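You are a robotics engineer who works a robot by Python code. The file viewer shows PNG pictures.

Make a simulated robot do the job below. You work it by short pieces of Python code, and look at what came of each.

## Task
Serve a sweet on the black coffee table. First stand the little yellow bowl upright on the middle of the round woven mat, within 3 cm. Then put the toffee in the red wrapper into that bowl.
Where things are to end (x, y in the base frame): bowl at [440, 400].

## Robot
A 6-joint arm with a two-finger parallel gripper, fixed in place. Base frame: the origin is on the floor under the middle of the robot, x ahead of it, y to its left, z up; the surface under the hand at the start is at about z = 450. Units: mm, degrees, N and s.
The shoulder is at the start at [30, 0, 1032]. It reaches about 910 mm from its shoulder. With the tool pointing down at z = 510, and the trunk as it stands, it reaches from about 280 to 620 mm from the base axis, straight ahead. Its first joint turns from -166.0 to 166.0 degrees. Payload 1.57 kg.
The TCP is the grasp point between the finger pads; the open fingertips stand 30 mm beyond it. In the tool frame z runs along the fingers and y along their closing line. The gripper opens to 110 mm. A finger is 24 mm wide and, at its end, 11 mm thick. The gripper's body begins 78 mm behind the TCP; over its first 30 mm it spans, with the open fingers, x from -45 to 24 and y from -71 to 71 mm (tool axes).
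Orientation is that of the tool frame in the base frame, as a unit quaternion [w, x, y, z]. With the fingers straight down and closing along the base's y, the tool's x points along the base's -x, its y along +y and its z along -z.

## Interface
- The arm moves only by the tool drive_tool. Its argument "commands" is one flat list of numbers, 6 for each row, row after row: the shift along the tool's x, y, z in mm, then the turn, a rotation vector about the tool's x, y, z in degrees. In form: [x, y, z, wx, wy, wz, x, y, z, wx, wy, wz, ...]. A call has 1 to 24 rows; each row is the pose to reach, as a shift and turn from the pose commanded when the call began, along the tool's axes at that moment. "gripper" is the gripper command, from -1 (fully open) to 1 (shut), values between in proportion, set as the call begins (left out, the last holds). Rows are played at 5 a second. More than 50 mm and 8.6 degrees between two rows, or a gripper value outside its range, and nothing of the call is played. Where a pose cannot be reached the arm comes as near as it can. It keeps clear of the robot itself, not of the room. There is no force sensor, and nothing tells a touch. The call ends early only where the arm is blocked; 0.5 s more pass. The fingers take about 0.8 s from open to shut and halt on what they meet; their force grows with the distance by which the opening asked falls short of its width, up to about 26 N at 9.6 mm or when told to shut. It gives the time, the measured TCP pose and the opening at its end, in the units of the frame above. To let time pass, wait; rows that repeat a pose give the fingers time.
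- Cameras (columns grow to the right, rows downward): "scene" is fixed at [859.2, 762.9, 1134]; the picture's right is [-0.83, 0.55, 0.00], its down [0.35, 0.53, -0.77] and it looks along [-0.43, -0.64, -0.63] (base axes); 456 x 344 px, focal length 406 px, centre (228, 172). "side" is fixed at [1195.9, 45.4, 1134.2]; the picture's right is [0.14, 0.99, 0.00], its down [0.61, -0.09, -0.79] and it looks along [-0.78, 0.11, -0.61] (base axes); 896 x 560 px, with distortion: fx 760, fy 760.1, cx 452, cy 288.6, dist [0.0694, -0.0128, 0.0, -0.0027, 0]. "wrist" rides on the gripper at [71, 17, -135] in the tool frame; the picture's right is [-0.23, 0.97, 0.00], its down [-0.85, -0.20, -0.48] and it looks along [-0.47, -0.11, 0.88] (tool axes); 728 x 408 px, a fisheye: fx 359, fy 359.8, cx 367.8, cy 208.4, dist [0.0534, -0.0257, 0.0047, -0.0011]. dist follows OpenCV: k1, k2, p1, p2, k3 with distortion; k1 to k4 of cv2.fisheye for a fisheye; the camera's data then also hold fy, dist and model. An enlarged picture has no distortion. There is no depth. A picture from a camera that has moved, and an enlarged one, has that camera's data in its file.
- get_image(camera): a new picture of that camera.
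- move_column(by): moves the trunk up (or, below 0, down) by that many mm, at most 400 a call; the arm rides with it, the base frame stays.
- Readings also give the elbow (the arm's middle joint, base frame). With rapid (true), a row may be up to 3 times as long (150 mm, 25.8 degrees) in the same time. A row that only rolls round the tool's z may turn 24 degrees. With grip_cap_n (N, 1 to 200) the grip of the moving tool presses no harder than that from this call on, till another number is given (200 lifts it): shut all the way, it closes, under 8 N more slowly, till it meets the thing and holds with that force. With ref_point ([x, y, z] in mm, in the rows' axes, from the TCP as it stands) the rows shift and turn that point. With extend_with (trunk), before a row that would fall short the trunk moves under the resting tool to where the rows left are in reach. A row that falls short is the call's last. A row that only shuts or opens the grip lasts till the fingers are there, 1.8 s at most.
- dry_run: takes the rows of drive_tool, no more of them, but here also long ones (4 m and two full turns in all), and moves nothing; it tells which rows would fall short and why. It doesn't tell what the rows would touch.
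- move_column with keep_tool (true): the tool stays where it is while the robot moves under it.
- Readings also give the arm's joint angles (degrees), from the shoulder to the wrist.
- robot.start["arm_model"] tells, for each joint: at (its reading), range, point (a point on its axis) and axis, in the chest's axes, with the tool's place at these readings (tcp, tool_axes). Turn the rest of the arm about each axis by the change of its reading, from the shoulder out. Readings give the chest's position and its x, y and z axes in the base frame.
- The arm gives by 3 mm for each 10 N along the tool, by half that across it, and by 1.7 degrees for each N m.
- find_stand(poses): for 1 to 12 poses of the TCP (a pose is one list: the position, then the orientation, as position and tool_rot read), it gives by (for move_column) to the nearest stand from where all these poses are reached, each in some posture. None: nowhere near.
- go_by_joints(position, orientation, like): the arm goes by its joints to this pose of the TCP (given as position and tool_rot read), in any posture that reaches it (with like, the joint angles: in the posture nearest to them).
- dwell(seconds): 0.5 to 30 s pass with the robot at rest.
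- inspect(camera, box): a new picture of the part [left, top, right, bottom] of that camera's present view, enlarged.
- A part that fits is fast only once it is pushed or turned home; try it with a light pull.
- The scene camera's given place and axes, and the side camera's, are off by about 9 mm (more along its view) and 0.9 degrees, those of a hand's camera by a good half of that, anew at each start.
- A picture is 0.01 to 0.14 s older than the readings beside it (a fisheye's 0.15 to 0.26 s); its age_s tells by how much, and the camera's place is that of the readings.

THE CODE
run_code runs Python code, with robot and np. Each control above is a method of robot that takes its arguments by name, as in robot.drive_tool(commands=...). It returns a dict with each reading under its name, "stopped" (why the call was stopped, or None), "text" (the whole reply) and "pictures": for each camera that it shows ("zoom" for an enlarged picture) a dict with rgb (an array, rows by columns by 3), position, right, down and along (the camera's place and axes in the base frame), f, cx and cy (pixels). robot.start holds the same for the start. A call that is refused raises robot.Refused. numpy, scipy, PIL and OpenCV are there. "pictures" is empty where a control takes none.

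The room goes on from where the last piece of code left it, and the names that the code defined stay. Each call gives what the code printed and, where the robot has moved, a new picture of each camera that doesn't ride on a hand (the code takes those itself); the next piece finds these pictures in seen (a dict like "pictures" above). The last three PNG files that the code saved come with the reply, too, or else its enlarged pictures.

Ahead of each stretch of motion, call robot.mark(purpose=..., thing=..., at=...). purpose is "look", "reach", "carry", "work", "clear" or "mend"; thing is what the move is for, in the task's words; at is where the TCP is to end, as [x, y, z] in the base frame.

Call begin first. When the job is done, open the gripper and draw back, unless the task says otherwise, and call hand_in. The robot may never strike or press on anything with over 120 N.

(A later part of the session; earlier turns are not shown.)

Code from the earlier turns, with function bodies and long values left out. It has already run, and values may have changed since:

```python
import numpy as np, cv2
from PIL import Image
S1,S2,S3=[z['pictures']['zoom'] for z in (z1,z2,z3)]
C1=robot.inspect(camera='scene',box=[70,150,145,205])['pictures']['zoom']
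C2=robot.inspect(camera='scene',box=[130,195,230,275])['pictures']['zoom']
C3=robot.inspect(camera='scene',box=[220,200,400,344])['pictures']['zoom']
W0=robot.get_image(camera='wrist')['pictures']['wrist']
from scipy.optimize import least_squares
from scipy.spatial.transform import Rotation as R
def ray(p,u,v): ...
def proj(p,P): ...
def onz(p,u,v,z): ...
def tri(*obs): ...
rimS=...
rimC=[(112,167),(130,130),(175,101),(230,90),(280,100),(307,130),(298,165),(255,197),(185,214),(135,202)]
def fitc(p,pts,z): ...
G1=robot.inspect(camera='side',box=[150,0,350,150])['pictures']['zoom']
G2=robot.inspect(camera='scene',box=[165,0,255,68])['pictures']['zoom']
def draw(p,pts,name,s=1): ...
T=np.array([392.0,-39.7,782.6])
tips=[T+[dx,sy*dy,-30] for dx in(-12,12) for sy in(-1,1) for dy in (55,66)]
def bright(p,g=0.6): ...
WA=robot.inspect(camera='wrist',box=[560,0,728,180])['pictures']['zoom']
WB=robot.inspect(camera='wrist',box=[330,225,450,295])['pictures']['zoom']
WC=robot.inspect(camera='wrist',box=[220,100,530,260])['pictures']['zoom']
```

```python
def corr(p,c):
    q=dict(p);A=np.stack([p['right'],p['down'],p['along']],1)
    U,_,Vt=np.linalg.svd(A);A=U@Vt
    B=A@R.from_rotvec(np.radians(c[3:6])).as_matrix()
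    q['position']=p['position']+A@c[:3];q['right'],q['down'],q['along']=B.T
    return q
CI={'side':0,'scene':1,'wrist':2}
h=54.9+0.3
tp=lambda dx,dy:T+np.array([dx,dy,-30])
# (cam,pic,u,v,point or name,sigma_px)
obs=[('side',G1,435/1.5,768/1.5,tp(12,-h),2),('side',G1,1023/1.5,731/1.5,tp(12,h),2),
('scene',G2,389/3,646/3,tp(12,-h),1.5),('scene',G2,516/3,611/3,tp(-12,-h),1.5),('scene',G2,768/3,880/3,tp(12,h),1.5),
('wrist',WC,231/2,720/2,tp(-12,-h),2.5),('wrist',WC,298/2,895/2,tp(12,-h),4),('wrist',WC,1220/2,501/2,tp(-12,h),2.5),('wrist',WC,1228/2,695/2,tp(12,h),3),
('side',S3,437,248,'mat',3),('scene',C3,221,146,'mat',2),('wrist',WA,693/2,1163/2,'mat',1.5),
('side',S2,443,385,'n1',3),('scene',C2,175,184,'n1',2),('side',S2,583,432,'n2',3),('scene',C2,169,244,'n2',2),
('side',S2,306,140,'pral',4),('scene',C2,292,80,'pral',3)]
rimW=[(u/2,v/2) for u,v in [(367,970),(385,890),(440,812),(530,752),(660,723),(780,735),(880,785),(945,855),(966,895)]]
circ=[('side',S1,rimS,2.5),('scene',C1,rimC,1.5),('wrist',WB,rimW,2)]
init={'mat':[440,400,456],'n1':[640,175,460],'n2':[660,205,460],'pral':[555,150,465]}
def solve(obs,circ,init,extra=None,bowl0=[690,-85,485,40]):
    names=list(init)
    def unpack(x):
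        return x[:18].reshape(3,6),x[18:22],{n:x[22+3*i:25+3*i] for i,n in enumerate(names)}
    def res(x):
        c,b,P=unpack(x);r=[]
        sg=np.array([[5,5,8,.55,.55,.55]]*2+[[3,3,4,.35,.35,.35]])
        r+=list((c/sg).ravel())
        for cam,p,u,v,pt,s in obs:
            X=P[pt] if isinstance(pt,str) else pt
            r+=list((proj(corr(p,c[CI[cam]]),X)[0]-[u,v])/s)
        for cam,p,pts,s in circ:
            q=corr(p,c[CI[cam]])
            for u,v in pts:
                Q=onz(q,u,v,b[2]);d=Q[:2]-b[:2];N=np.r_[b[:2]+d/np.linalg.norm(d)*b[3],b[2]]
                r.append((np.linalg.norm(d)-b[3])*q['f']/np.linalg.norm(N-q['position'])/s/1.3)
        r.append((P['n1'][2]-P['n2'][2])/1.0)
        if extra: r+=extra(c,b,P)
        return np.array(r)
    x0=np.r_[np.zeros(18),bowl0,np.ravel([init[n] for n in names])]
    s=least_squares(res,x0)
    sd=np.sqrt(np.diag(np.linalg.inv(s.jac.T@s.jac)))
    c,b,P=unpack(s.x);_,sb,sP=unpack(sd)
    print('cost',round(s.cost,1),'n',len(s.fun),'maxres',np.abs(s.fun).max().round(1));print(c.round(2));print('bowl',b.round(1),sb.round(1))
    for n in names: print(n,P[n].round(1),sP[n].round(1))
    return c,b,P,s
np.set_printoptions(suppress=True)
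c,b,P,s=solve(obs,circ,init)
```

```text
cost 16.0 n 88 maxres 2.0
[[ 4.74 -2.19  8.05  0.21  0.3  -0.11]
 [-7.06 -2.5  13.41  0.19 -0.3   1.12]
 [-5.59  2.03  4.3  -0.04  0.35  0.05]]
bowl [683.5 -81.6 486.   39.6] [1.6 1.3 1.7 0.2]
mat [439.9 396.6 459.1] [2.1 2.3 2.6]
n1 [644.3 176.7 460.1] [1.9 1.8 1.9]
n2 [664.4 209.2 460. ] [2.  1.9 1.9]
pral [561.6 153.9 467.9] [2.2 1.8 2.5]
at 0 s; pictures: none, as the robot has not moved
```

```python
def Rt(az,tilt):
    # fingers lean by tilt towards azimuth az, closing line level
    return R.from_euler('z',az,degrees=True)*R.from_euler('y',180-tilt,degrees=True)
def quat(r): q=r.as_quat(); return [float(q[3]),*map(float,q[:3])]
def fromq(q): return R.from_quat([q[1],q[2],q[3],q[0]])
cmd={'p':np.array(robot.start['position']),'r':fromq(robot.start['tool_rot'])}
def rows(poses,base=None):
    base=base or cmd;out=[]
    for p,r in poses:
        out+=list(base['r'].inv().apply(np.array(p)-base['p']))+list(np.degrees((base['r'].inv()*r).as_rotvec()))
    return [float(v) for v in out]
am=robot.start['arm_model']
def fk(q,chest=np.array([0.5,0,1031.4])):
    Rr=R.identity();t=np.zeros(3)
    for i in range(7):
        a=np.array(am['axis'][i])
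        if not a.any(): continue
        Ri=R.from_rotvec(a/np.linalg.norm(a)*np.radians(q[i]-am['at'][i]));p=np.array(am['point'][i])
        t=t+Rr.apply(p-Ri.apply(p));Rr=Rr*Ri
    return chest+t+Rr.apply(am['tcp']),Rr*R.from_matrix(np.array(am['tool_axes']).T)
def ik(p,r,q0,chest=np.array([0.5,0,1031.4])):
    def f(x):
        P_,R_=fk(np.insert(x,2,0),chest);return np.r_[P_-p,200*(R_.inv()*r).as_rotvec()]
    s=least_squares(f,np.delete(q0,2));return np.insert(s.x,2,0),np.linalg.norm(s.fun)
q0=np.array(am['at'])
print(Rt(0,0).as_matrix().round(2),Rt(0,25).as_matrix().round(2))
for t in (18,22,25,30):
    q,e=ik(np.array([677,-81,489]),Rt(-7,t),q0);print('bowl',t,q.round(),round(e,1))
    q,e=ik(np.array([435,392,498]),Rt(44,t),q0);print(' mat',t,q.round(),round(e,1))
for az in (58,50,45):
  for t in (20,25,30,35):
    p=np.array([654,193,484])-np.r_[np.cos(np.radians(az)),np.sin(np.radians(az)),0]*24*np.tan(np.radians(t))
    for dz in (0,-25):
        q,e=ik(p,Rt(az,t),q0,np.array([0.5,0,1031.4+dz]));print('tof',az,t,dz,q.round(),round(e,1))
cS=lambda p:corr(p,c[0]);cC=lambda p:corr(p,c[1]);cW=lambda p:corr(p,c[2])
for uv in [(395,313),(360,401),(658,402),(668,416),(636,504),(481,353),(460,432),(570,388),(545,460)]: print(uv,onz(cS(S2),*uv,460).round(1))
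for uv in [(153,156),(201,150),(175,143),(141,265),(198,273),(145,283),(190,282),(148,213),(198,213)]: print(uv,onz(cC(C2),*uv,460).round(1))
inS=[(258,310),(270,250),(315,188),(390,140),(480,123),(555,135),(607,175),(627,235),(615,295),(565,358),(490,405),(410,421),(340,412),(280,372)]
print('inner',fitc(cS(S1),inS,486))
botS=[(300,480),(360,518),(440,530),(520,510),(600,455),(650,380)]
for z in (450,453,456,460): print(z,fitc(cS(S1),botS,z))
flS=[(293,378),(310,325),(360,270),(430,232),(500,220),(570,232),(620,270)]
for z in (452,456,460): print('floor',z,fitc(cS(S1),flS,z))
```

```text
[[-1.  0.  0.]
 [ 0.  1.  0.]
 [-0.  0. -1.]] [[-0.91  0.    0.42]
 [ 0.    1.    0.  ]
 [-0.42  0.   -0.91]]
bowl 18 [  7. 103.   0.  32.  -8.  32.  -8.] 0.0
 mat 18 [-44.  87.   0.  73.  -2.   2.   0.] 0.0
bowl 22 [  7. 100.   0.  41.  -5.  20.  -5.] 0.0
 mat 22 [-44.  87.   0.  76.   2.  -6.   1.] 0.0
bowl 25 [ 7. 98.  0. 46. -3. 12. -4.] 0.0
 mat 25 [-44.  87.   0.  79.   3. -12.   3.] 0.0
bowl 30 [ 7. 97.  0. 52.  5.  1. -6.] 0.0
 mat 30 [-44.  87.   0.  82.   6. -22.   5.] 0.0
tof 58 20 0 [-11. 113.   0.  13.   9.  49. -74.] 2.5
tof 58 20 -25 [-11. 102.   0.  31.  14.  42. -76.] 0.0
tof 58 25 0 [-10. 106.   0.  28.  25.  39. -86.] 0.0
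tof 58 25 -25 [-10.  99.   0.  39.  30.  35. -89.] 0.0
tof 58 30 0 [  -8.  104.    0.   35.   41.   35. -101.] 0.0
tof 58 30 -25 [  -8.   98.    0.   44.   46.   33. -105.] 0.0
tof 58 35 0 [  -6.  104.    0.   39.   57.   34. -117.] 0.0
tof 58 35 -25 [  -6.   98.    0.   48.   61.   33. -121.] 0.0
tof 50 20 0 [-12. 107.   0.  26.  12.  39. -65.] 0.0
tof 50 20 -25 [-12.  99.   0.  38.  16.  34. -67.] 0.0
tof 50 25 0 [-11. 102.   0.  37.  31.  29. -79.] 0.0
tof 50 25 -25 [-11.  96.   0.  46.  35.  27. -83.] 0.0
tof 50 30 0 [  -9.  101.    0.   44.   53.   26. -100.] 0.0
tof 50 30 -25 [  -9.   95.    0.   51.   57.   25. -105.] 0.0
tof 50 35 0 [  -8.  100.    0.   48.   73.   27. -122.] 0.0
tof 50 35 -25 [  -8.   95.    0.   55.   78.   26. -127.] 0.0
tof 45 20 0 [-13. 104.   0.  31.  13.  34. -58.] 0.0
tof 45 20 -25 [-13.  98.   0.  41.  16.  31. -60.] 0.0
tof 45 25 0 [-12. 101.   0.  41.  33.  25. -75.] 0.0
tof 45 25 -25 [-12.  95.   0.  49.  37.  23. -78.] 0.0
tof 45 30 0 [ -10.   99.    0.   47. -109.  -21.   90.] 0.0
tof 45 30 -25 [ -10.   94.    0.   54.   65.   20. -105.] 0.0
tof 45 35 0 [ -9.  99.   0.  52. -83. -23.  64.] 0.0
tof 45 35 -25 [ -9.  94.   0.  58. -79. -23.  60.] 0.0
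(395, 313) [619.  168.8 460. ]
(360, 401) [646.5 154.9 460. ]
(658, 402) [657.7 230.2 460. ]
(668, 416) [662.4 231.7 460. ]
(636, 504) [688.1 217.3 460. ]
(481, 353) [635.5 188.5 460. ]
(460, 432) [659.9 178.3 460. ]
(570, 388) [650.  208.9 460. ]
(545, 460) [671.6 197.8 460. ]
(153, 156) [644.4 152.8 460. ]
(201, 150) [622.1 163.3 460. ]
(175, 143) [630.9 151.2 460. ]
(141, 265) [681.6 213.1 460. ]
(198, 273) [661.2 233.2 460. ]
(145, 283) [684.9 224.  460. ]
(190, 282) [666.9 235.8 460. ]
(148, 213) [663.9 185.6 460. ]
(198, 213) [643.4 199.9 460. ]
inner (array([682.8, -81.8,  35.5]), np.float64(0.5))
450 (array([679.2, -83.4,  38.4]), np.float64(0.3))
453 (array([681.4, -82.8,  38.2]), np.float64(0.3))
456 (array([683.7, -82.3,  38.1]), np.float64(0.3))
460 (array([686.7, -81.5,  37.8]), np.float64(0.3))
floor 452 (array([680.4, -82.4,  34.9]), np.float64(0.2))
floor 456 (array([683.4, -81.6,  34.7]), np.float64(0.2))
floor 460 (array([686.4, -80.9,  34.5]), np.float64(0.2))
at 0 s; pictures: none, as the robot has not moved
```

```python
from scipy.spatial.transform import Slerp
from scipy.interpolate import BSpline
def smooth(ctrl,n,r0=None,r1=None,rwin=(0,1),rfun=None):
    # clamped B-spline through control polygon, eased in time, n rows
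    ctrl=np.array(ctrl,float);k=min(3,len(ctrl)-1);m=len(ctrl)
    kn=np.r_[np.zeros(k),np.linspace(0,1,m-k+1),np.ones(k)]
    u=np.linspace(0,1,600);Q=BSpline(kn,ctrl,k)(u);L=np.r_[0,np.cumsum(np.linalg.norm(np.diff(Q,axis=0),axis=1))]
    tt=np.linspace(0,1,600);v=np.minimum(1,np.minimum(tt,1-tt)/0.3);v=np.sin(v*np.pi/2)**1.3;S=np.cumsum(v);S=(S-S[0])/(S[-1]-S[0])
    out=[]
    for i in range(1,n+1):
        s=np.interp(i/n,tt,S);p=np.array([np.interp(s*L[-1],L,Q[:,j]) for j in range(3)])
        w=np.clip((s-rwin[0])/(rwin[1]-rwin[0]),0,1)
        r=rfun(w) if rfun else Slerp([0,1],R.concatenate([r0,r1]))(w)
        out.append((p,r))
    return out
def check(poses,q,start,show=True):
    pp,pr=start;Q=[];mx=[0,0]
    for p,r in poses:
        q,e=ik(p,r,q);Q.append(q);mx=[max(mx[0],np.linalg.norm(p-pp)),max(mx[1],np.degrees((pr.inv()*r).magnitude()))];pp,pr=p,r
        if show: print(p.round(),q.round(),round(e,1))
    Q=np.array(Q);print('max step',np.round(mx,1),'max dq',np.abs(np.diff(Q,axis=0)).max(0).round(),'min|q6|',np.abs(Q[:,5]).min().round(),'end',q.round());return q
TB=18;AZ=-7
rb=Rt(AZ,TB);zb=rb.apply([0,0,1]);ub=np.array([np.cos(np.radians(AZ)),np.sin(np.radians(AZ)),0])
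gb=np.array([683.5,-81.6,489])-5*ub
pre=gb-zb*75
path=smooth([cmd['p'],pre-zb*90,pre],11,cmd['r'],rb,(0,0.9))
q1=check(path,q0,(cmd['p'],cmd['r']))
qg,_=ik(gb,rb,q1)
for aze in (-7,5,20):
    pm=np.array([440,398,499])-5*np.array([np.cos(np.radians(aze)),np.sin(np.radians(aze)),0])
    pc=smooth([gb,gb+[0,0,75],(gb+pm)/2+[25,15,85],pm+[0,0,85],pm+[0,0,15]],20,rfun=lambda w:Rt(AZ+(aze-AZ)*w,TB),rwin=(.1,.9))
    check(pc,qg,(gb,rb),False)
print(robot.dry_run(commands=rows(path+[(gb,rb)]))['text'])
```

```text
[398. -41. 779.] [  6.  32.   0. 125.  -7.  25. -12.] 0.0
[419. -44. 767.] [  6.  36.   0. 122.  -6.  24. -12.] 0.0
[451. -49. 747.] [  7.  41.   0. 117.  -5.  22. -11.] 0.0
[487. -54. 724.] [  7.  46.   0. 110.  -4.  20. -10.] 0.0
[522. -59. 700.] [  7.  52.   0. 103.  -4.  18.  -9.] 0.0
[556. -64. 675.] [ 7. 58.  0. 96. -3. 17. -8.] 0.0
[588. -69. 648.] [ 7. 64.  0. 88. -3. 16. -7.] 0.0
[619. -73. 618.] [ 7. 71.  0. 79. -3. 16. -5.] 0.0
[642. -76. 588.] [ 7. 78.  0. 71. -4. 16. -4.] 0.0
[653. -78. 567.] [ 7. 83.  0. 64. -4. 18. -5.] 0.0
[656. -78. 560.] [ 7. 84.  0. 62. -5. 19. -5.] 0.0
max step [42.6  2.6] max dq [0. 7. 0. 9. 1. 3. 1.] min|q6| 16.0 end [ 7. 84.  0. 62. -5. 19. -5.]
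max step [40.2  0. ] max dq [ 5.  6.  0.  9. 11.  4. 15.] min|q6| 11.0 end [-51.  88.   0.  64. -48.  27.  89.]
max step [40.1  1. ] max dq [ 5.  6.  0.  9. 11.  4. 15.] min|q6| 9.0 end [-50.  86.   0.  69. -52.  20.  84.]
max step [40.   2.2] max dq [ 4.  6.  0.  9. 13.  4. 15.] min|q6| 6.0 end [-48.  85.   0.  73. -56.  12.  77.]
every row is in reach
at 0 s; pictures: scene, side
```

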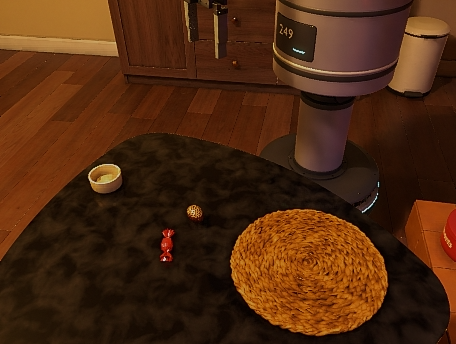

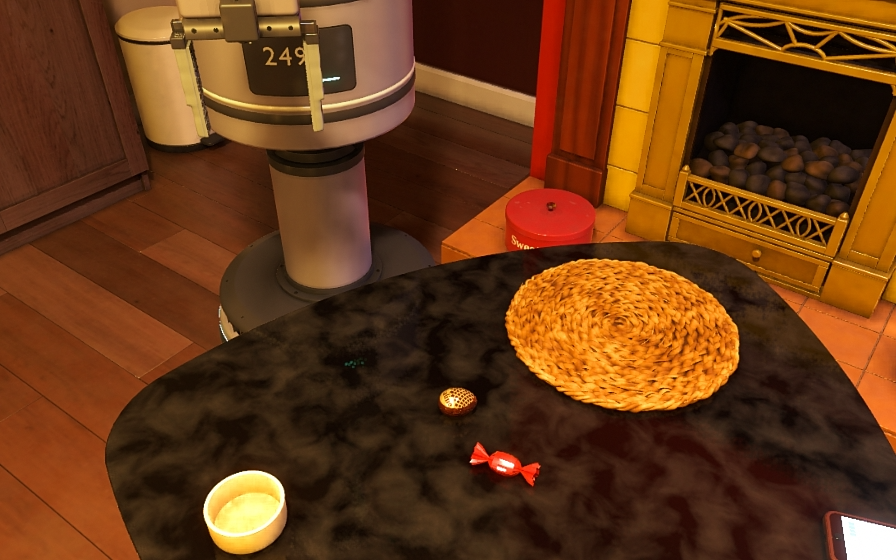

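```python
last={}
def go(poses,**kw):
    r=robot.drive_tool(commands=rows(poses),**kw)
    cmd['p'],cmd['r']=np.array(poses[-1][0],float),poses[-1][1]
    last.clear();last.update(r)
    print(r['text']);print('err',(np.array(r['position'])-cmd['p']).round(1),np.degrees((fromq(r['tool_rot'])*cmd['r'].inv()).as_rotvec()).round(2),'stopped',r['stopped'])
    return r
robot.mark(purpose='reach',thing='little yellow bowl',at=[float(v) for v in gb.round()])
r1=go(path,gripper=-1)
W1=robot.get_image(camera='wrist')['pictures']['wrist']
def box_at(p,X,hw,hh=None):
    u,v=proj(p,X)[0];hh=hh or hw;H,W=p['rgb'].shape[:2]
    return [int(max(0,u-hw)),int(max(0,v-hh)),int(min(W,u+hw)),int(min(H,v+hh))]
WD=robot.inspect(camera='wrist',box=box_at(cW(W1),[683.5,-81.6,480],120,100))['pictures']['zoom']
side0=robot.start['pictures']['side'];scene0=robot.start['pictures']['scene']
p1=np.array(r1['position']);R1=fromq(r1['tool_rot'])
SD=robot.inspect(camera='side',box=box_at(cS(side0),p1+[10,0,-45],110,90))['pictures']['zoom']
CD=robot.inspect(camera='scene',box=box_at(cC(scene0),p1+[10,0,-50],50,40))['pictures']['zoom']
def ring(cx,cy,z,r,n=36): a=np.linspace(0,2*np.pi,n,endpoint=False);return [np.array([cx+r*np.cos(t),cy+r*np.sin(t),z]) for t in a]
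def tipsat(p,Rr,w): return [p+Rr.apply([dx,sy*w,30]) for dx in(-12,12) for sy in(-1,1)]
pts=ring(*b)+tipsat(p1,R1,h)
draw(bright(cW(WD)),pts,'a.png',1.5);draw(bright(cS(SD)),pts,'b.png',1.5);draw(bright(cC(CD)),pts,'c.png',3)
```

```text
time_s: 2.6
position: [655.7, -75.0, 559.9]
tool_rot: [0.153, 0.062, 0.986, -0.01]
grip_width: 109.8
joint angles: [6.7, 84.3, 0.0, 60.5, -5.7, 20.3, -4.1]
elbow: [373.7, -41.0, 1029.5]
joints allow a turn about the tool's z of: [180.0, -170.0]
trunk travel left (down, up): [-25.0, 565.0]
chest position: [0.6, 0.0, 1031.4]
chest axes: [[1.0, 0.0, -0.0001], [0.0, 1.0, 0.0001], [0.0001, -0.0001, 1.0]]
err [ 0.2  3.2 -0.4] [ 0.    0.36 -0.2 ] stopped None
at 3 s; pictures: scene, side, a.png, b.png, c.png
```

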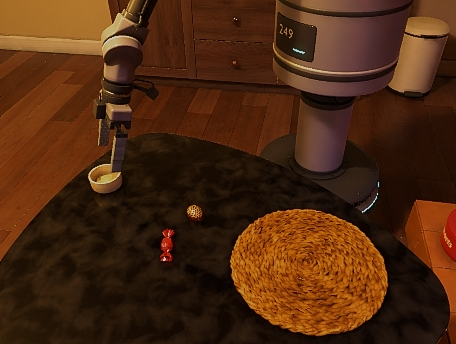

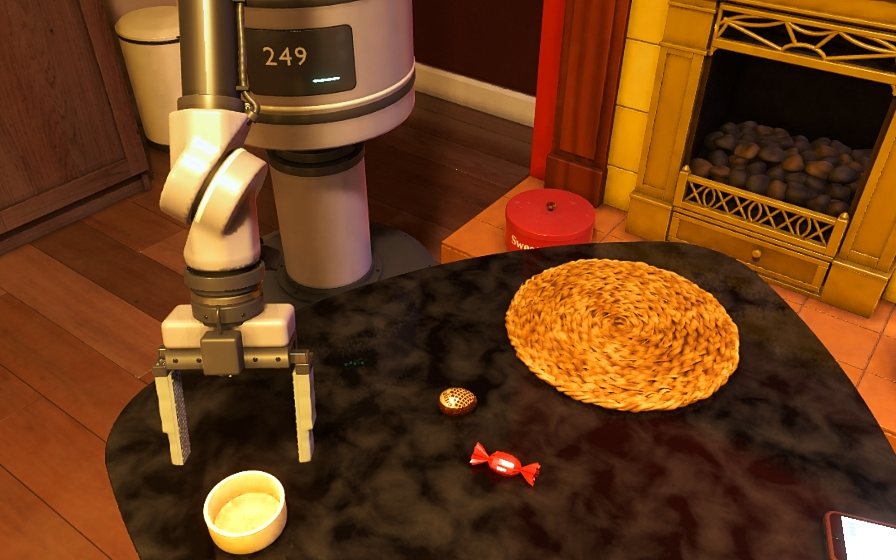

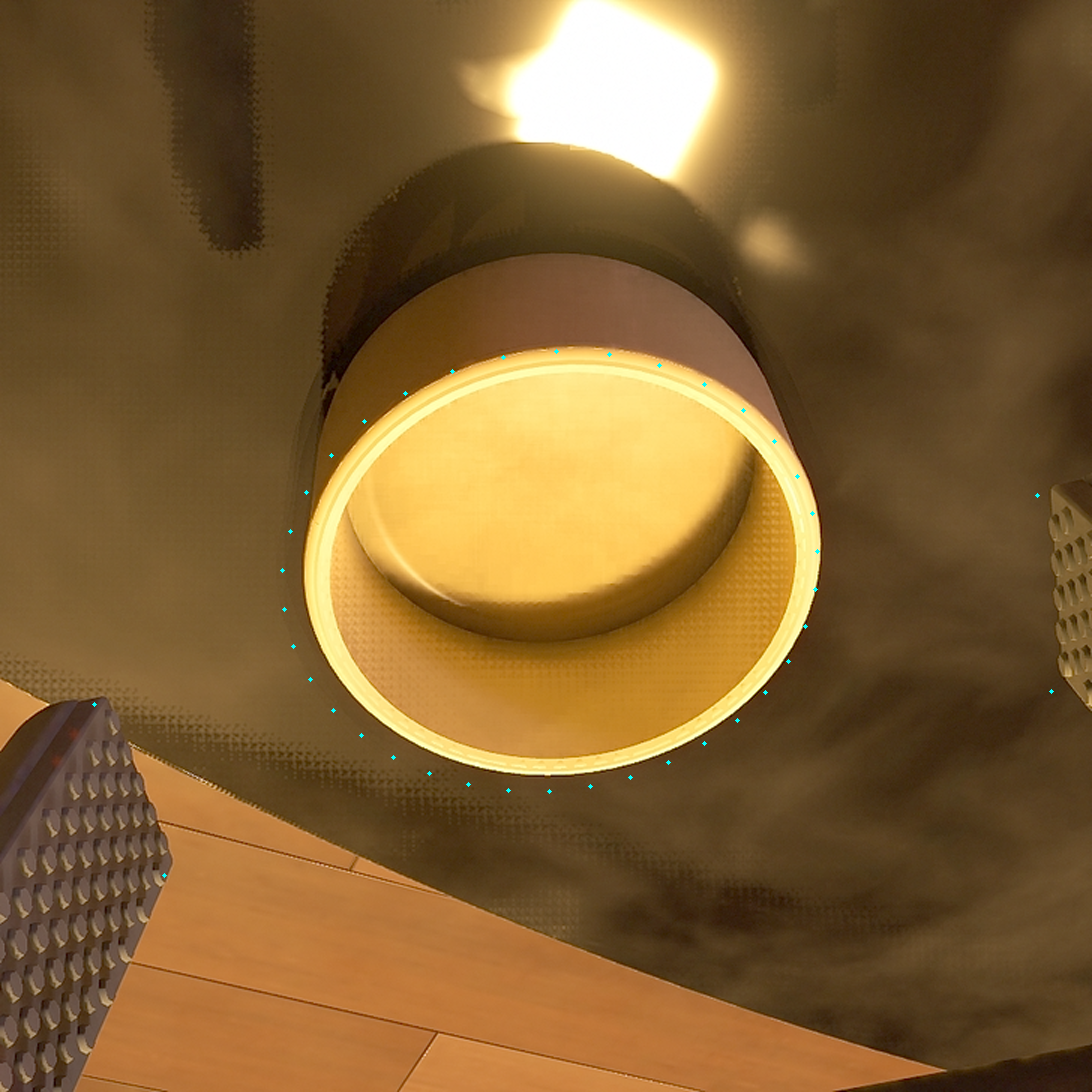

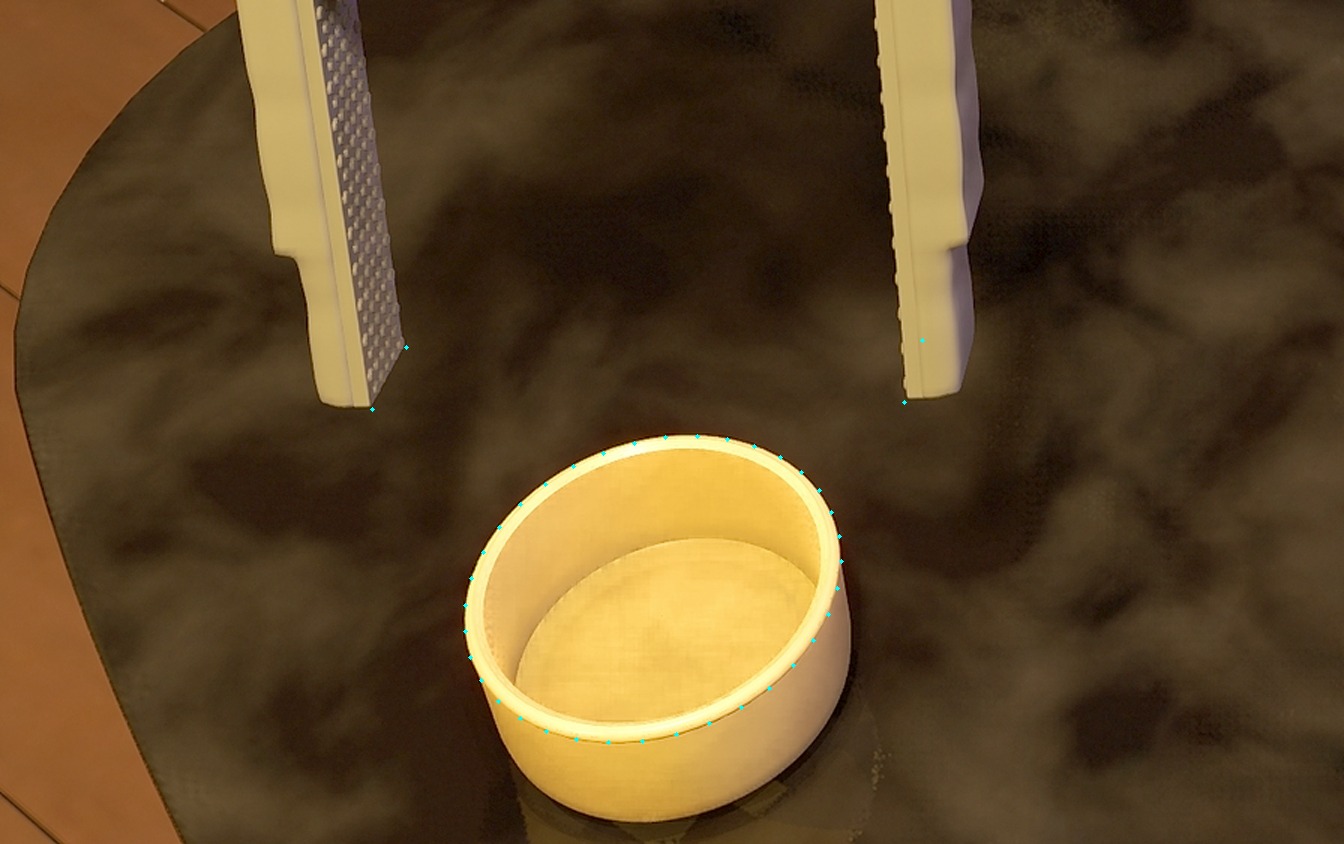

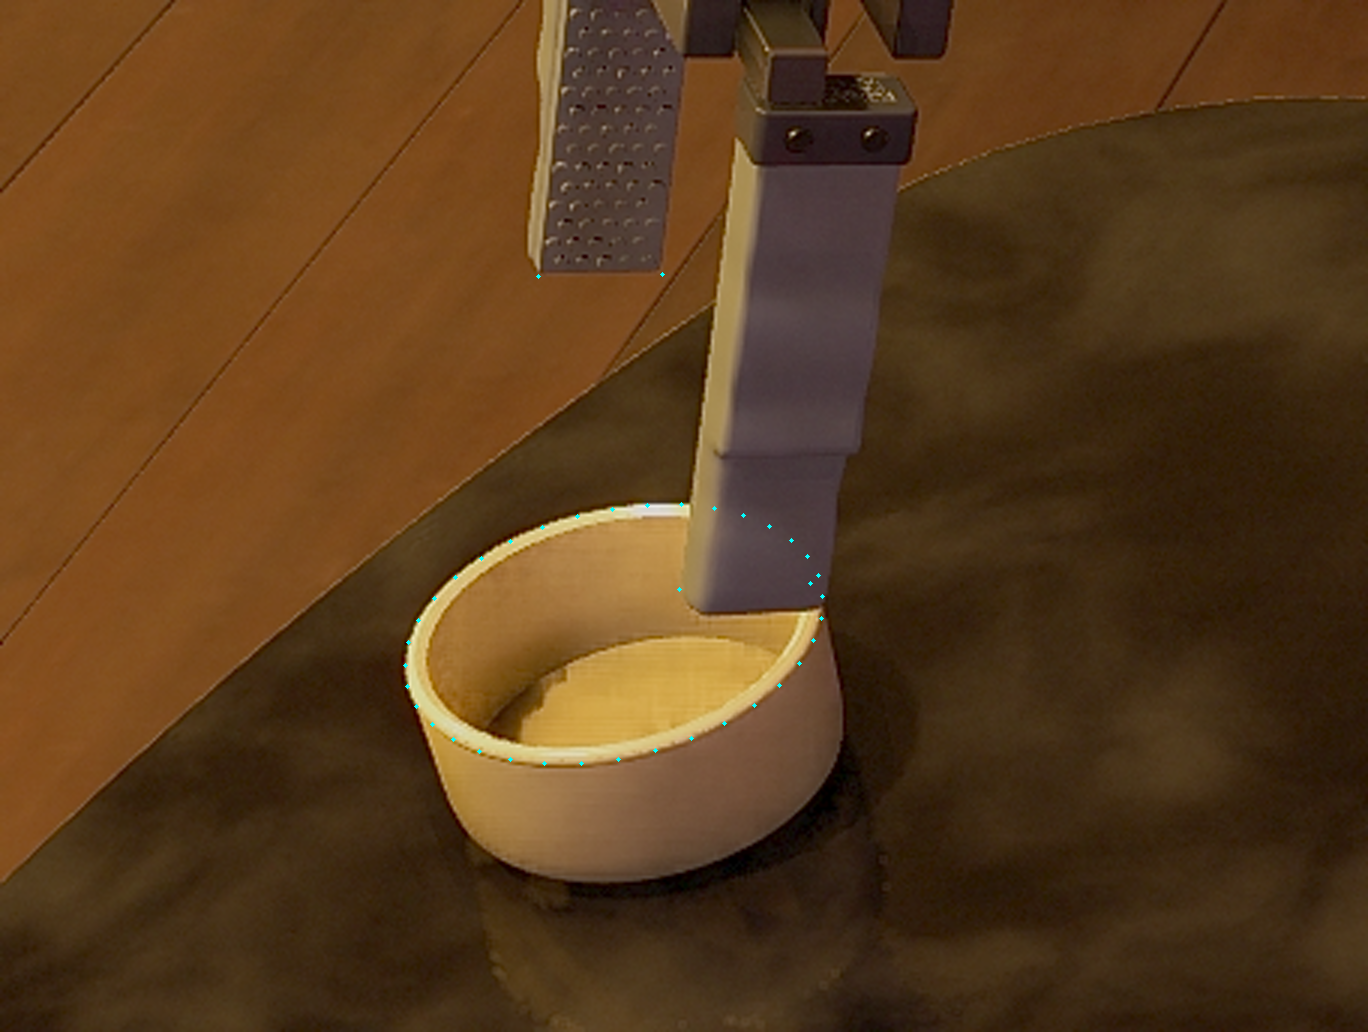

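```python
tq=lambda dx,dy:p1+R1.apply([dx,dy,30])
obs+=[('side',SD,369/1.5,406/1.5,tq(-12,-h),2.5),('side',SD,907/1.5,398/1.5,tq(-12,h),2.5),('side',SD,404/1.5,346/1.5,tq(12,-h),3),
('scene',CD,541/3,272/3,tq(-12,-h),1.2),('scene',CD,661/3,271/3,tq(12,-h),1.2),('scene',CD,683/3,590/3,tq(-12,h),1.8),
('wrist',WD,105/1.5,697/1.5,tq(12,-h),4),('wrist',WD,173/1.5,868/1.5,tq(-12,-h),5),('wrist',WD,1053/1.5,487/1.5,tq(12,h),4)]
rimWD=[(u/1.5,v/1.5) for u,v in [(304,575),(325,490),(380,420),(470,365),(575,346),(680,366),(760,418),(808,485),(821,550),(800,635),(740,710),(650,760),(550,776),(450,760),(370,715),(320,650)]]
circ+=[('wrist',WD,rimWD,3)]
c,b,P,s=solve(obs,circ,init)
print(s.fun[18:18+2*len(obs)].reshape(-1,2).round(1).tolist())
print(W1['position'],p1+R1.apply([71,17,-135]))
pts=ring(*b)+tipsat(p1,R1,h)
draw(bright(cW(WD)),pts,'a.png',1.5)
print(fk(np.array(r1['joint angles']))[0])
```

```text
cost 37.8 n 122 maxres 2.3
[[ 3.26 -0.92  6.97  0.31  0.44 -0.23]
 [-7.29 -4.11 11.1   0.07 -0.24  1.01]
 [-6.86  3.24  3.23  0.11  0.52 -0.11]]
bowl [683.7 -80.8 485.1  39.3] [0.3 0.3 0.5 0.1]
mat [438.6 398.4 459.1] [1.6 1.4 1.9]
n1 [644.3 177.8 459.9] [1.1 0.9 1.3]
n2 [664.4 210.3 459.8] [1.1 0.9 1.3]
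pral [561.4 155.  467.7] [1.8 1.2 2. ]
[[1.3, -1.2], [-0.9, -0.1], [-0.1, 0.1], [0.5, 0.2], [-0.8, 0.1], [1.9, -1.7], [1.7, -0.6], [-0.3, -1.2], [0.6, 0.6], [-0.8, -0.2], [0.3, 0.6], [0.4, 0.5], [-0.1, -0.2], [-0.1, 0.3], [0.1, 0.0], [0.0, -0.1], [-0.1, -0.1], [-0.1, 0.2], [0.0, 0.0], [-1.6, 0.5], [-0.2, -0.5], [-0.8, -0.4], [0.0, -0.7], [-0.8, -1.1], [-0.3, -0.0], [-0.2, 0.0], [-2.0, 0.9]]
[550.3 -43.6 666.4] [550.12057868 -44.44107693 667.01740295]
[657.45559153 -74.30769471 559.8036134 ]
at 3 s; pictures: a.png
```

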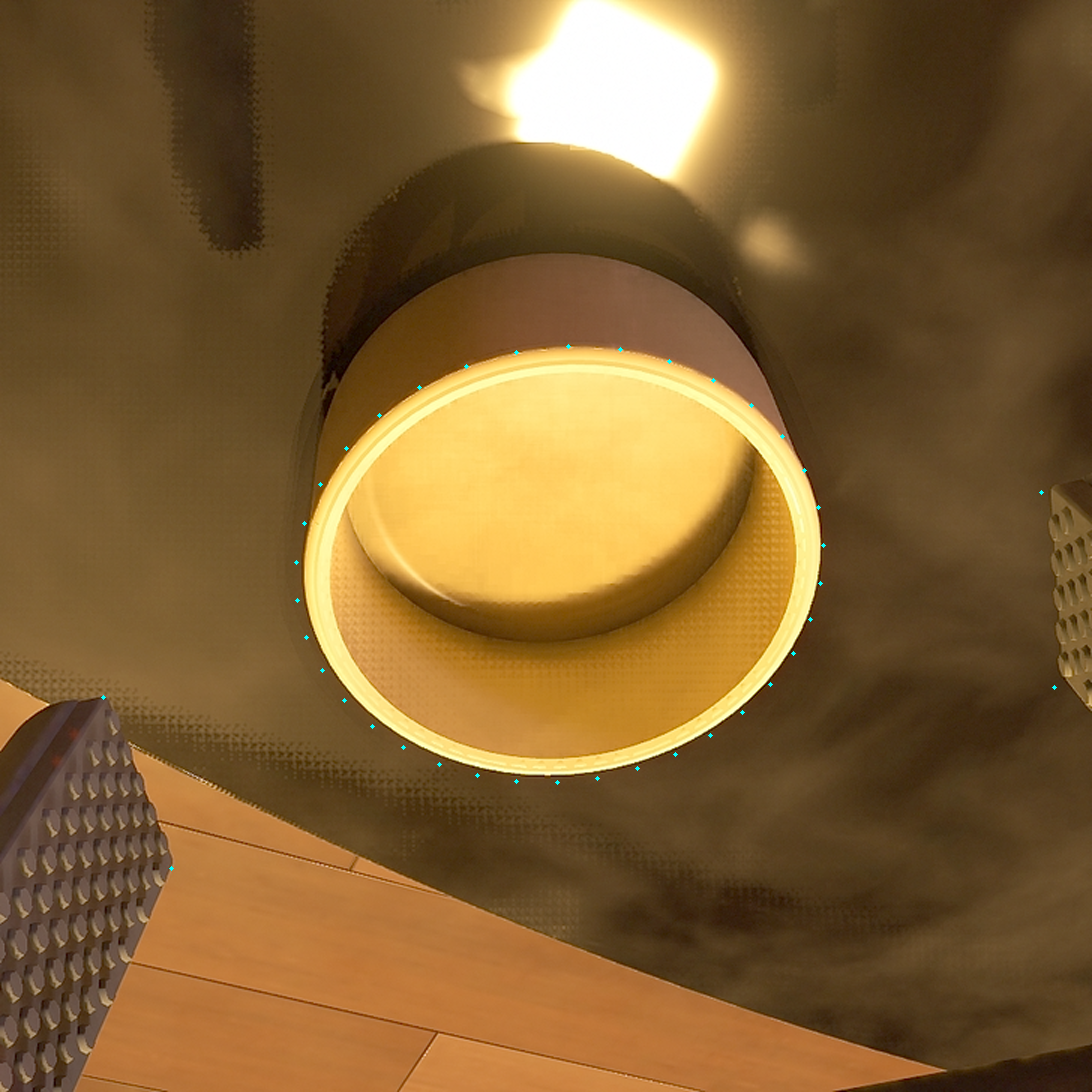

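```python
def sync(k=0.8):
    cmd['p']=cmd['p']+k*(np.array(last['position'])-cmd['p'])
    cmd['r']=R.from_rotvec(k*(fromq(last['tool_rot'])*cmd['r'].inv()).as_rotvec())*cmd['r']
sync()
gb=np.array([683.5,-80.6,489])-5*ub
path=smooth([cmd['p'],gb],5,cmd['r'],rb)
r2=go(path)
if not r2['stopped'] and np.linalg.norm(np.array(r2['position'])-gb)<4:
    r3=go([(gb,rb)],gripper=1,grip_cap_n=18)
W2=robot.get_image(camera='wrist')['pictures']['wrist']
Image.fromarray(cv2.resize(bright(W2)['rgb'],None,fx=1.5,fy=1.5,interpolation=cv2.INTER_CUBIC)).save('a.png')
SE=robot.inspect(camera='side',box=[150,420,350,560])['pictures']['zoom']
draw(bright(cS(SE)),ring(*b),'b.png',1)
```

```text
time_s: 4.0
position: [679.1, -80.4, 489.6]
tool_rot: [0.158, 0.058, 0.986, -0.008]
grip_width: 109.8
joint angles: [7.2, 104.3, 0.0, 29.2, -7.6, 32.8, -9.4]
elbow: [351.7, -39.1, 909.4]
joints allow a turn about the tool's z of: [180.0, -160.0]
trunk travel left (down, up): [-25.0, 565.0]
chest position: [0.5, 0.0, 1031.4]
chest axes: [[1.0, 0.0, 0.0], [0.0, 1.0, 0.0], [0.0, 0.0, 1.0]]
err [ 0.6 -0.4  0.6] [ 0.12 -0.22  0.29] stopped None
time_s: 7.6
position: [679.1, -80.4, 489.6]
tool_rot: [0.158, 0.058, 0.986, -0.008]
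grip_width: 0.0
joint angles: [7.2, 104.2, 0.0, 29.4, -7.6, 32.6, -9.4]
elbow: [351.7, -39.1, 909.4]
joints allow a turn about the tool's z of: [180.0, -160.0]
trunk travel left (down, up): [-25.0, 565.0]
chest position: [0.5, 0.0, 1031.4]
chest axes: [[1.0, 0.0, 0.0], [0.0, 1.0, 0.0], [0.0, 0.0, 1.0]]
err [ 0.6 -0.4  0.6] [ 0.12 -0.22  0.29] stopped None
at 8 s; pictures: scene, side, a.png, b.png
```

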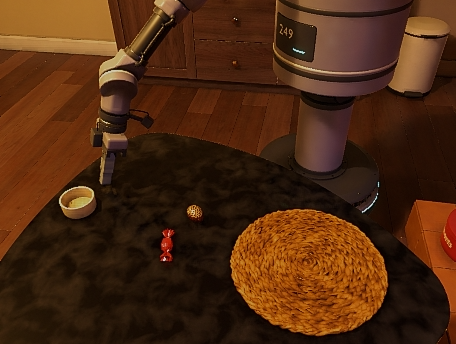

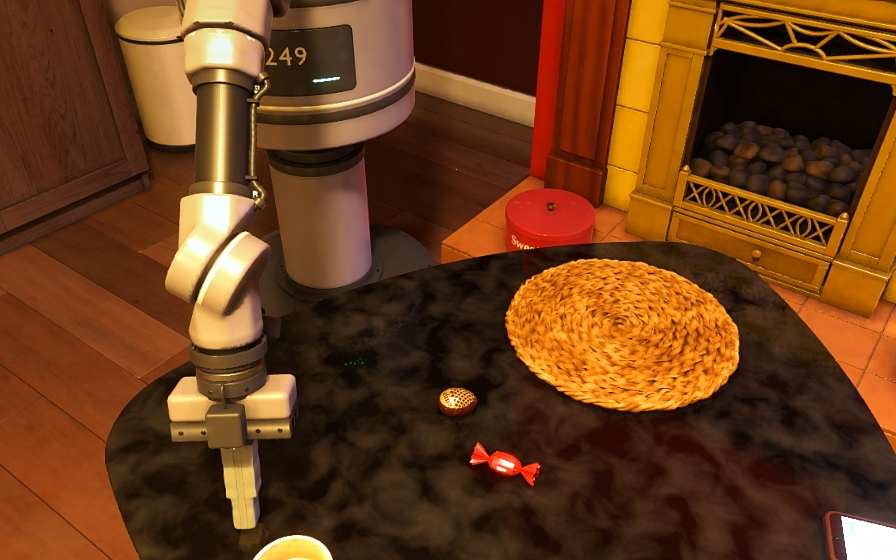

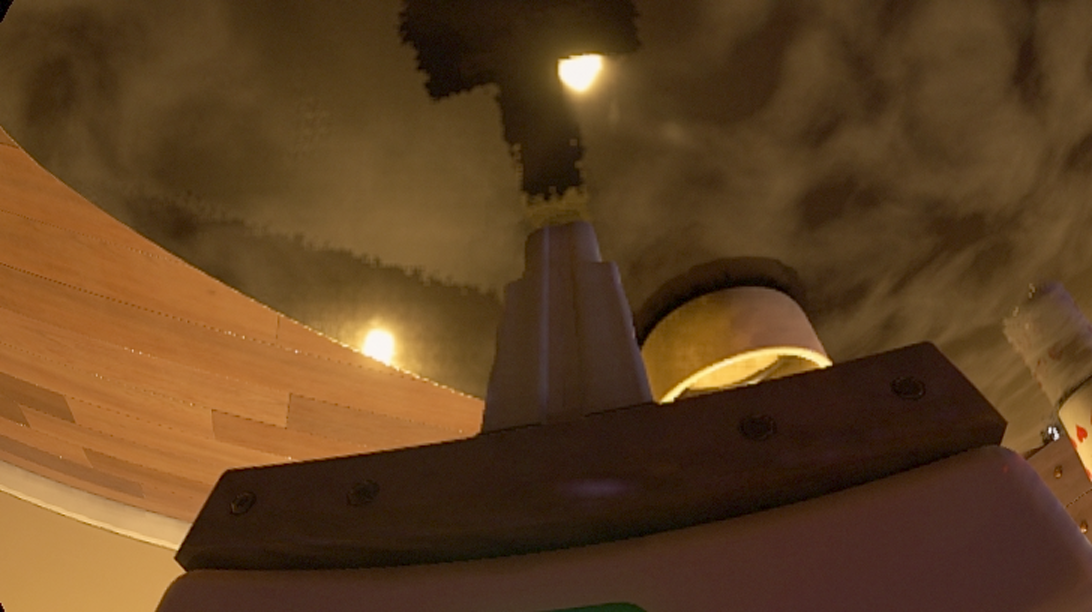

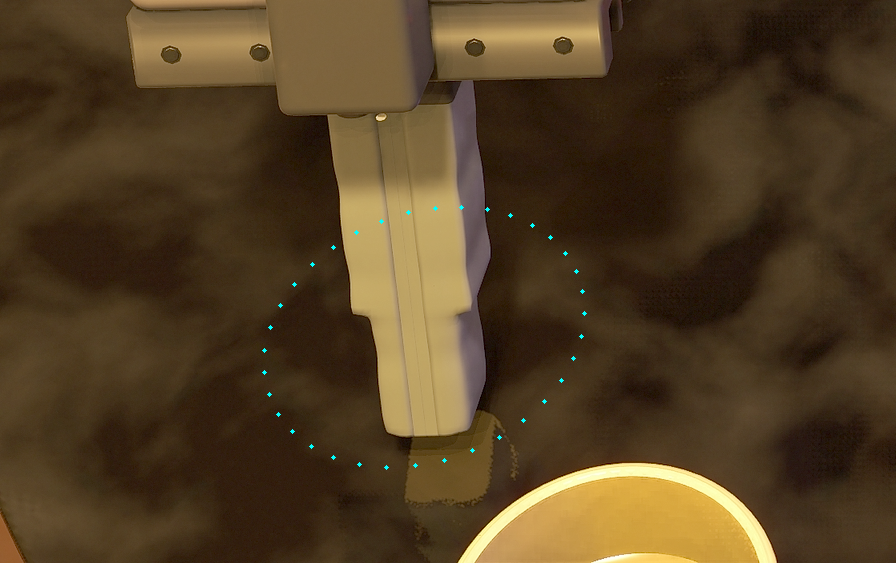

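```python
print(r2['pictures'].keys(),r3['pictures'].keys())
for k,p in r2['pictures'].items(): Image.fromarray(cv2.resize(bright(p)['rgb'],None,fx=1.5,fy=1.5,interpolation=cv2.INTER_CUBIC)).save('r2_'+k+'.png')
CE=robot.inspect(camera='scene',box=[45,150,135,230])['pictures']['zoom']
Image.fromarray(cv2.resize(bright(CE)['rgb'],None,fx=3,fy=3,interpolation=cv2.INTER_CUBIC)).save('c.png')
SF=robot.inspect(camera='side',box=[220,500,370,560])['pictures']['zoom']
Image.fromarray(bright(SF)['rgb']).save('b.png')
```

```text
dict_keys([]) dict_keys([])
at 8 s; pictures: c.png, b.png
```

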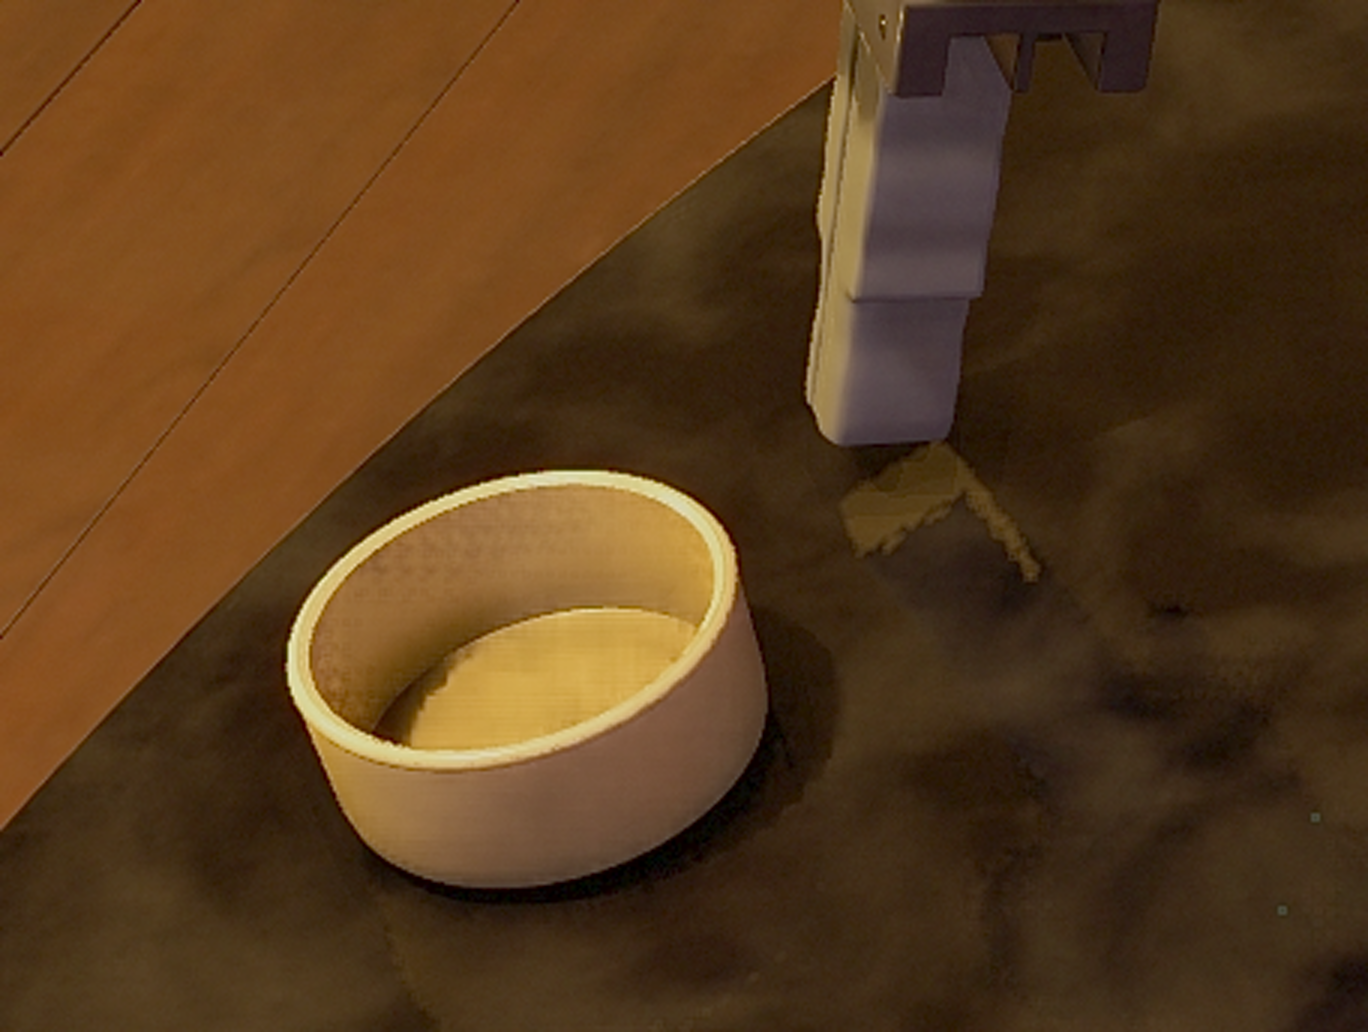

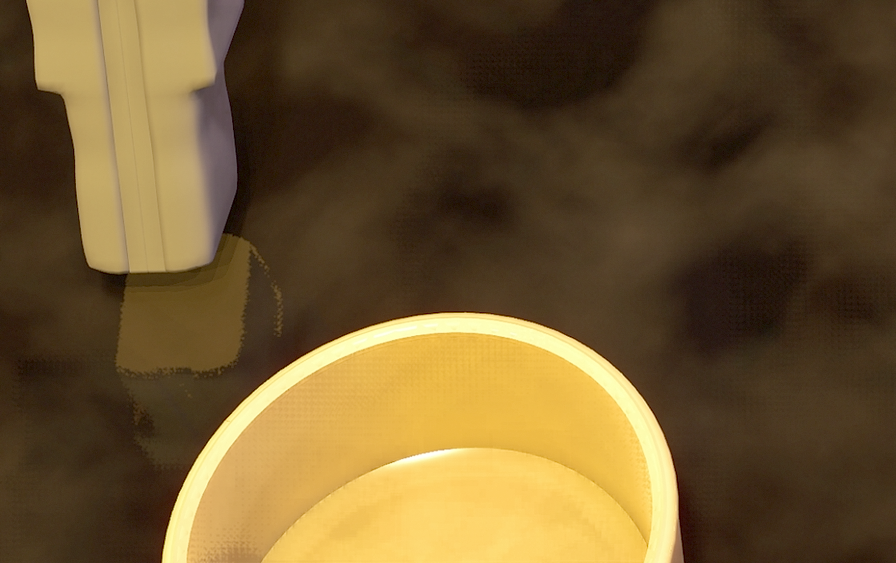

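```python
rimCE=[(u/3,v/3) for u,v in [(286,665),(305,605),(370,540),(470,490),(570,470),(660,483),(720,520),(739,570),(720,635),(660,700),(560,750),(450,770),(360,755),(305,715)]]
rimSF=[(163,560),(180,490),(230,412),(310,350),(390,320),(465,312),(550,330),(620,378),(665,445),(680,520)]
for z in (483,485.1,487): print(z,fitc(cC(CE),rimCE,z),fitc(cS(SF),rimSF,z))
nb=np.array([(fitc(cC(CE),rimCE,485.1)[0][:2]+fitc(cS(SF),rimSF,485.1)[0][:2])/2])[0]
d=nb-[30.5,0];print(nb,np.linalg.norm(d),np.degrees(np.arctan2(d[1],d[0])))
azr=np.degrees(np.arctan2(d[1],d[0]));ur=np.r_[d/np.linalg.norm(d),0]
def Rp(az,t): return Rt(az,t)*R.from_euler('z',-90,degrees=True)
print(Rp(azr,0).as_matrix().round(2))
qn=np.array(last['joint angles'])
for t in (22,25,28,30,33):
    p=np.r_[nb,491]-ur*(39.3+6)
    for dz in (0,-25):
        q,e=ik(p,Rp(azr,t),qn+[0,0,0,0,0,0,-90],np.array([0.5,0,1031.4+dz]));print(t,dz,q.round(),round(e,1))
    print(robot.dry_run(commands=rows([(cmd['p']+[-20,10,60],Rt(40,25)),(p,Rp(azr,t))]))['text'])
```

```text
483 (array([769.3, -36.6,  39.8]), np.float64(0.4)) (array([767.5, -34.3,  39.5]), np.float64(0.7))
485.1 (array([769.6, -34.1,  39.6]), np.float64(0.4)) (array([768.9, -34. ,  39.4]), np.float64(0.7))
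487 (array([769.9, -31.8,  39.5]), np.float64(0.4)) (array([770.1, -33.8,  39.3]), np.float64(0.7))
[769.25 -34.05] 739.5342892658865 -2.6389733047977617
[[-0.05 -1.    0.  ]
 [-1.    0.05 -0.  ]
 [-0.   -0.   -1.  ]]
22 0 [  3. 112.   0.  13.  -9.  36. -99.] 13.1
22 -25 [   3.  110.    0.   13.  -10.   40. -100.] 4.1
would fall short: row 2 (row 2: the arm is stretched; short by 27.0 mm and 15.0 degrees; no clear posture reaches the last pose from here; with extend_with the robot looks for a place from which the rows are in reach)
25 0 [  3. 113.   0.  13.  -8.  33. -98.] 6.9
25 -25 [  3. 105.   0.  24.  -8.  30. -98.] 0.0
would fall short: row 2 (row 2: the arm is stretched; short by 14.0 mm and 8.0 degrees; no clear posture reaches the last pose from here; with extend_with the robot looks for a place from which the rows are in reach)
28 0 [  3. 113.   0.  13.  -8.  30. -98.] 1.1
28 -25 [  3. 101.   0.  33.  -5.  20. -95.] 0.0
every row is in reach
30 0 [  3. 109.   0.  24.  -5.  20. -95.] 0.0
30 -25 [  3. 100.   0.  37.  -4.  15. -94.] 0.0
every row is in reach
33 0 [  3. 106.   0.  32.  -3.  11. -93.] 0.0
33 -25 [  3.  99.   0.  42.  -2.   7. -92.] 0.0
every row is in reach
at 8 s; pictures: scene, side
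```

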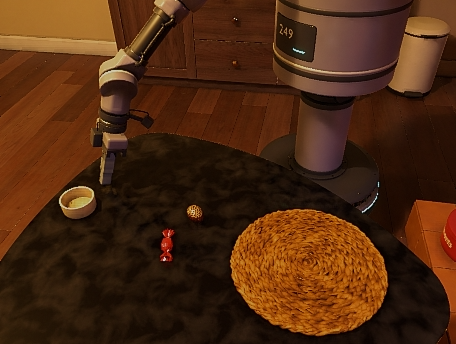

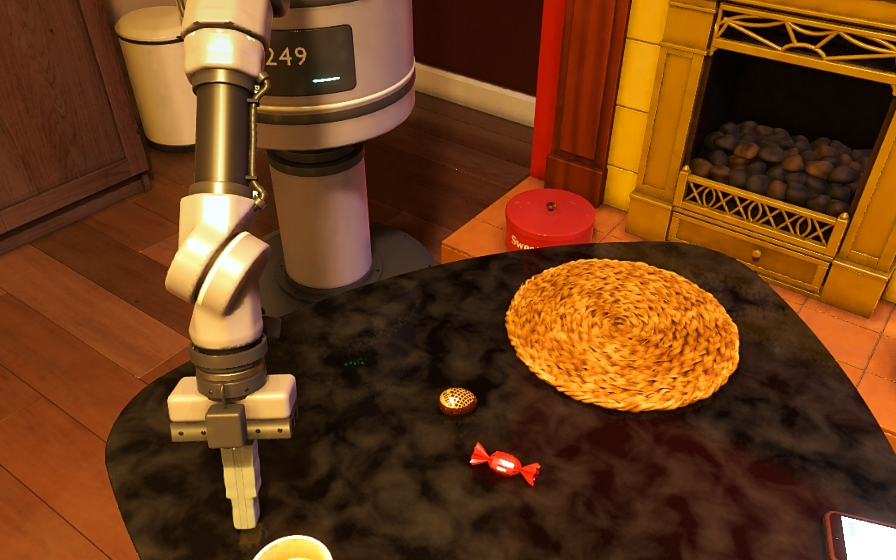

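```python
O=np.array([30.5,0,0.])
def at(r,z): return O+ur*r+[0,0,z]
ins=at(692,493);rins=Rp(azr,29.5)
prep=at(680,535);rprep=Rp(azr,21)
def smooth2(ctrl,n,rfun,ramp=0.3,rramp=0.18):
    ps=smooth(ctrl,n,rfun=lambda w:R.identity())
    tt=np.linspace(0,1,600);v=np.minimum(1,np.minimum(tt,1-tt)/rramp);S=np.cumsum(v);S=(S-S[0])/(S[-1]-S[0])
    return [(p,rfun(np.interp((i+1)/n,tt,S))) for i,(p,_) in enumerate(ps)]
r_s=cmd['r']
def rf(w): return Rt(AZ+(azr-AZ)*w,18+3*w)*R.from_euler('z',-90*w,degrees=True)
pathA=smooth2([cmd['p'],cmd['p']+[-2,3,38],prep+[-12,-12,3],prep],15,rf)
qa=check(pathA,qn,(cmd['p'],cmd['r']))
pathB=smooth([prep,ins],6,rprep,rins)
qb=check(pathB,qa,(prep,rprep))
def fingerpts(p,r,w):
    return np.array([p+r.apply([dx,sy*y,z]) for dx in(-12,0,12) for sy in(-1,1) for y in (w/2,w/2+11) for z in np.arange(-10,31,2)])
def bowlclear(pts,cen,z0=450,zr=485.1):
    rr=np.linalg.norm(pts[:,:2]-cen,axis=1);dr=np.maximum(np.maximum(35.3-rr,rr-39.4),0);dz=np.maximum(pts[:,2]-zr,0)
    return np.hypot(dr,dz).min().round(1),(pts[:,2].min()-z0).round(1)
print([bowlclear(fingerpts(p,r,25),nb) for p,r in pathA+pathB])
print(robot.dry_run(commands=rows(pathA+pathB))['text'])
```

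```text
[678. -80. 490.] [  7. 103.   0.  31.  -8.  32. -10.] 0.0
[678. -80. 493.] [  7. 102.   0.  33.  -8.  31. -14.] 0.0
[679. -79. 498.] [  7. 101.   0.  36.  -7.  29. -21.] 0.0
[679. -77. 504.] [  7.  99.   0.  38.  -6.  28. -28.] 0.0
[680. -74. 511.] [  7.  97.   0.  41.  -6.  27. -35.] 0.0
[682. -70. 517.] [  6.  96.   0.  42.  -6.  26. -42.] 0.0
[685. -65. 522.] [  6.  95.   0.  43.  -6.  26. -49.] 0.0
[688. -60. 527.] [  5.  95.   0.  43.  -6.  26. -57.] 0.0
[692. -55. 530.] [  5.  95.   0.  42.  -6.  26. -64.] 0.0
[696. -49. 533.] [  4.  95.   0.  42.  -7.  27. -71.] 0.0
[700. -43. 534.] [  4.  95.   0.  40.  -7.  28. -78.] 0.0
[704. -38. 535.] [  3.  96.   0.  39.  -7.  29. -85.] 0.0
[707. -34. 535.] [  3.  97.   0.  37.  -8.  30. -92.] 0.0
[709. -32. 535.] [  3.  97.   0.  36.  -8.  30. -96.] 0.0
[710. -31. 535.] [  3.  98.   0.  35.  -8.  30. -98.] 0.0
max step [7.4 7.7] max dq [1. 2. 0. 3. 1. 2. 7.] min|q6| 26.0 end [  3.  98.   0.  35.  -8.  30. -98.]
[711. -31. 532.] [  3.  98.   0.  35.  -7.  29. -97.] 0.0
[713. -31. 523.] [  3. 100.   0.  34.  -7.  27. -97.] 0.0
[716. -32. 514.] [  3. 101.   0.  33.  -6.  24. -96.] 0.0
[718. -32. 505.] [  3. 104.   0.  31.  -5.  22. -95.] 0.0
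[721. -32. 496.] [  3. 106.   0.  28.  -5.  20. -95.] 0.0
[722. -32. 493.] [  3. 107.   0.  27.  -5.  20. -95.] 0.0
max step [9.7 1.9] max dq [0. 2. 0. 3. 1. 3. 1.] min|q6| 20.0 end [  3. 107.   0.  27.  -5.  20. -95.]
[(np.float64(32.8), np.float64(7.4)), (np.float64(33.9), np.float64(9.9)), (np.float64(35.7), np.float64(14.2)), (np.float64(37.3), np.float64(19.9)), (np.float64(37.4), np.float64(25.8)), (np.float64(36.1), np.float64(31.1)), (np.float64(32.0), np.float64(35.7)), (np.float64(29.0), np.float64(39.7)), (np.float64(27.3), np.float64(42.9)), (np.float64(26.8), np.float64(45.4)), (np.float64(27.1), np.float64(47.3)), (np.float64(26.9), np.float64(48.3)), (np.float64(26.7), np.float64(48.7)), (np.float64(26.4), np.float64(48.6)), (np.float64(26.4), np.float64(48.6)), (np.float64(23.5), np.float64(45.3)), (np.float64(15.6), np.float64(36.4)), (np.float64(7.9), np.float64(26.8)), (np.float64(5.4), np.float64(17.2)), (np.float64(4.3), np.float64(8.5)), (np.float64(3.7), np.float64(5.3))]
every row is in reach
at 8 s; pictures: scene, side
```

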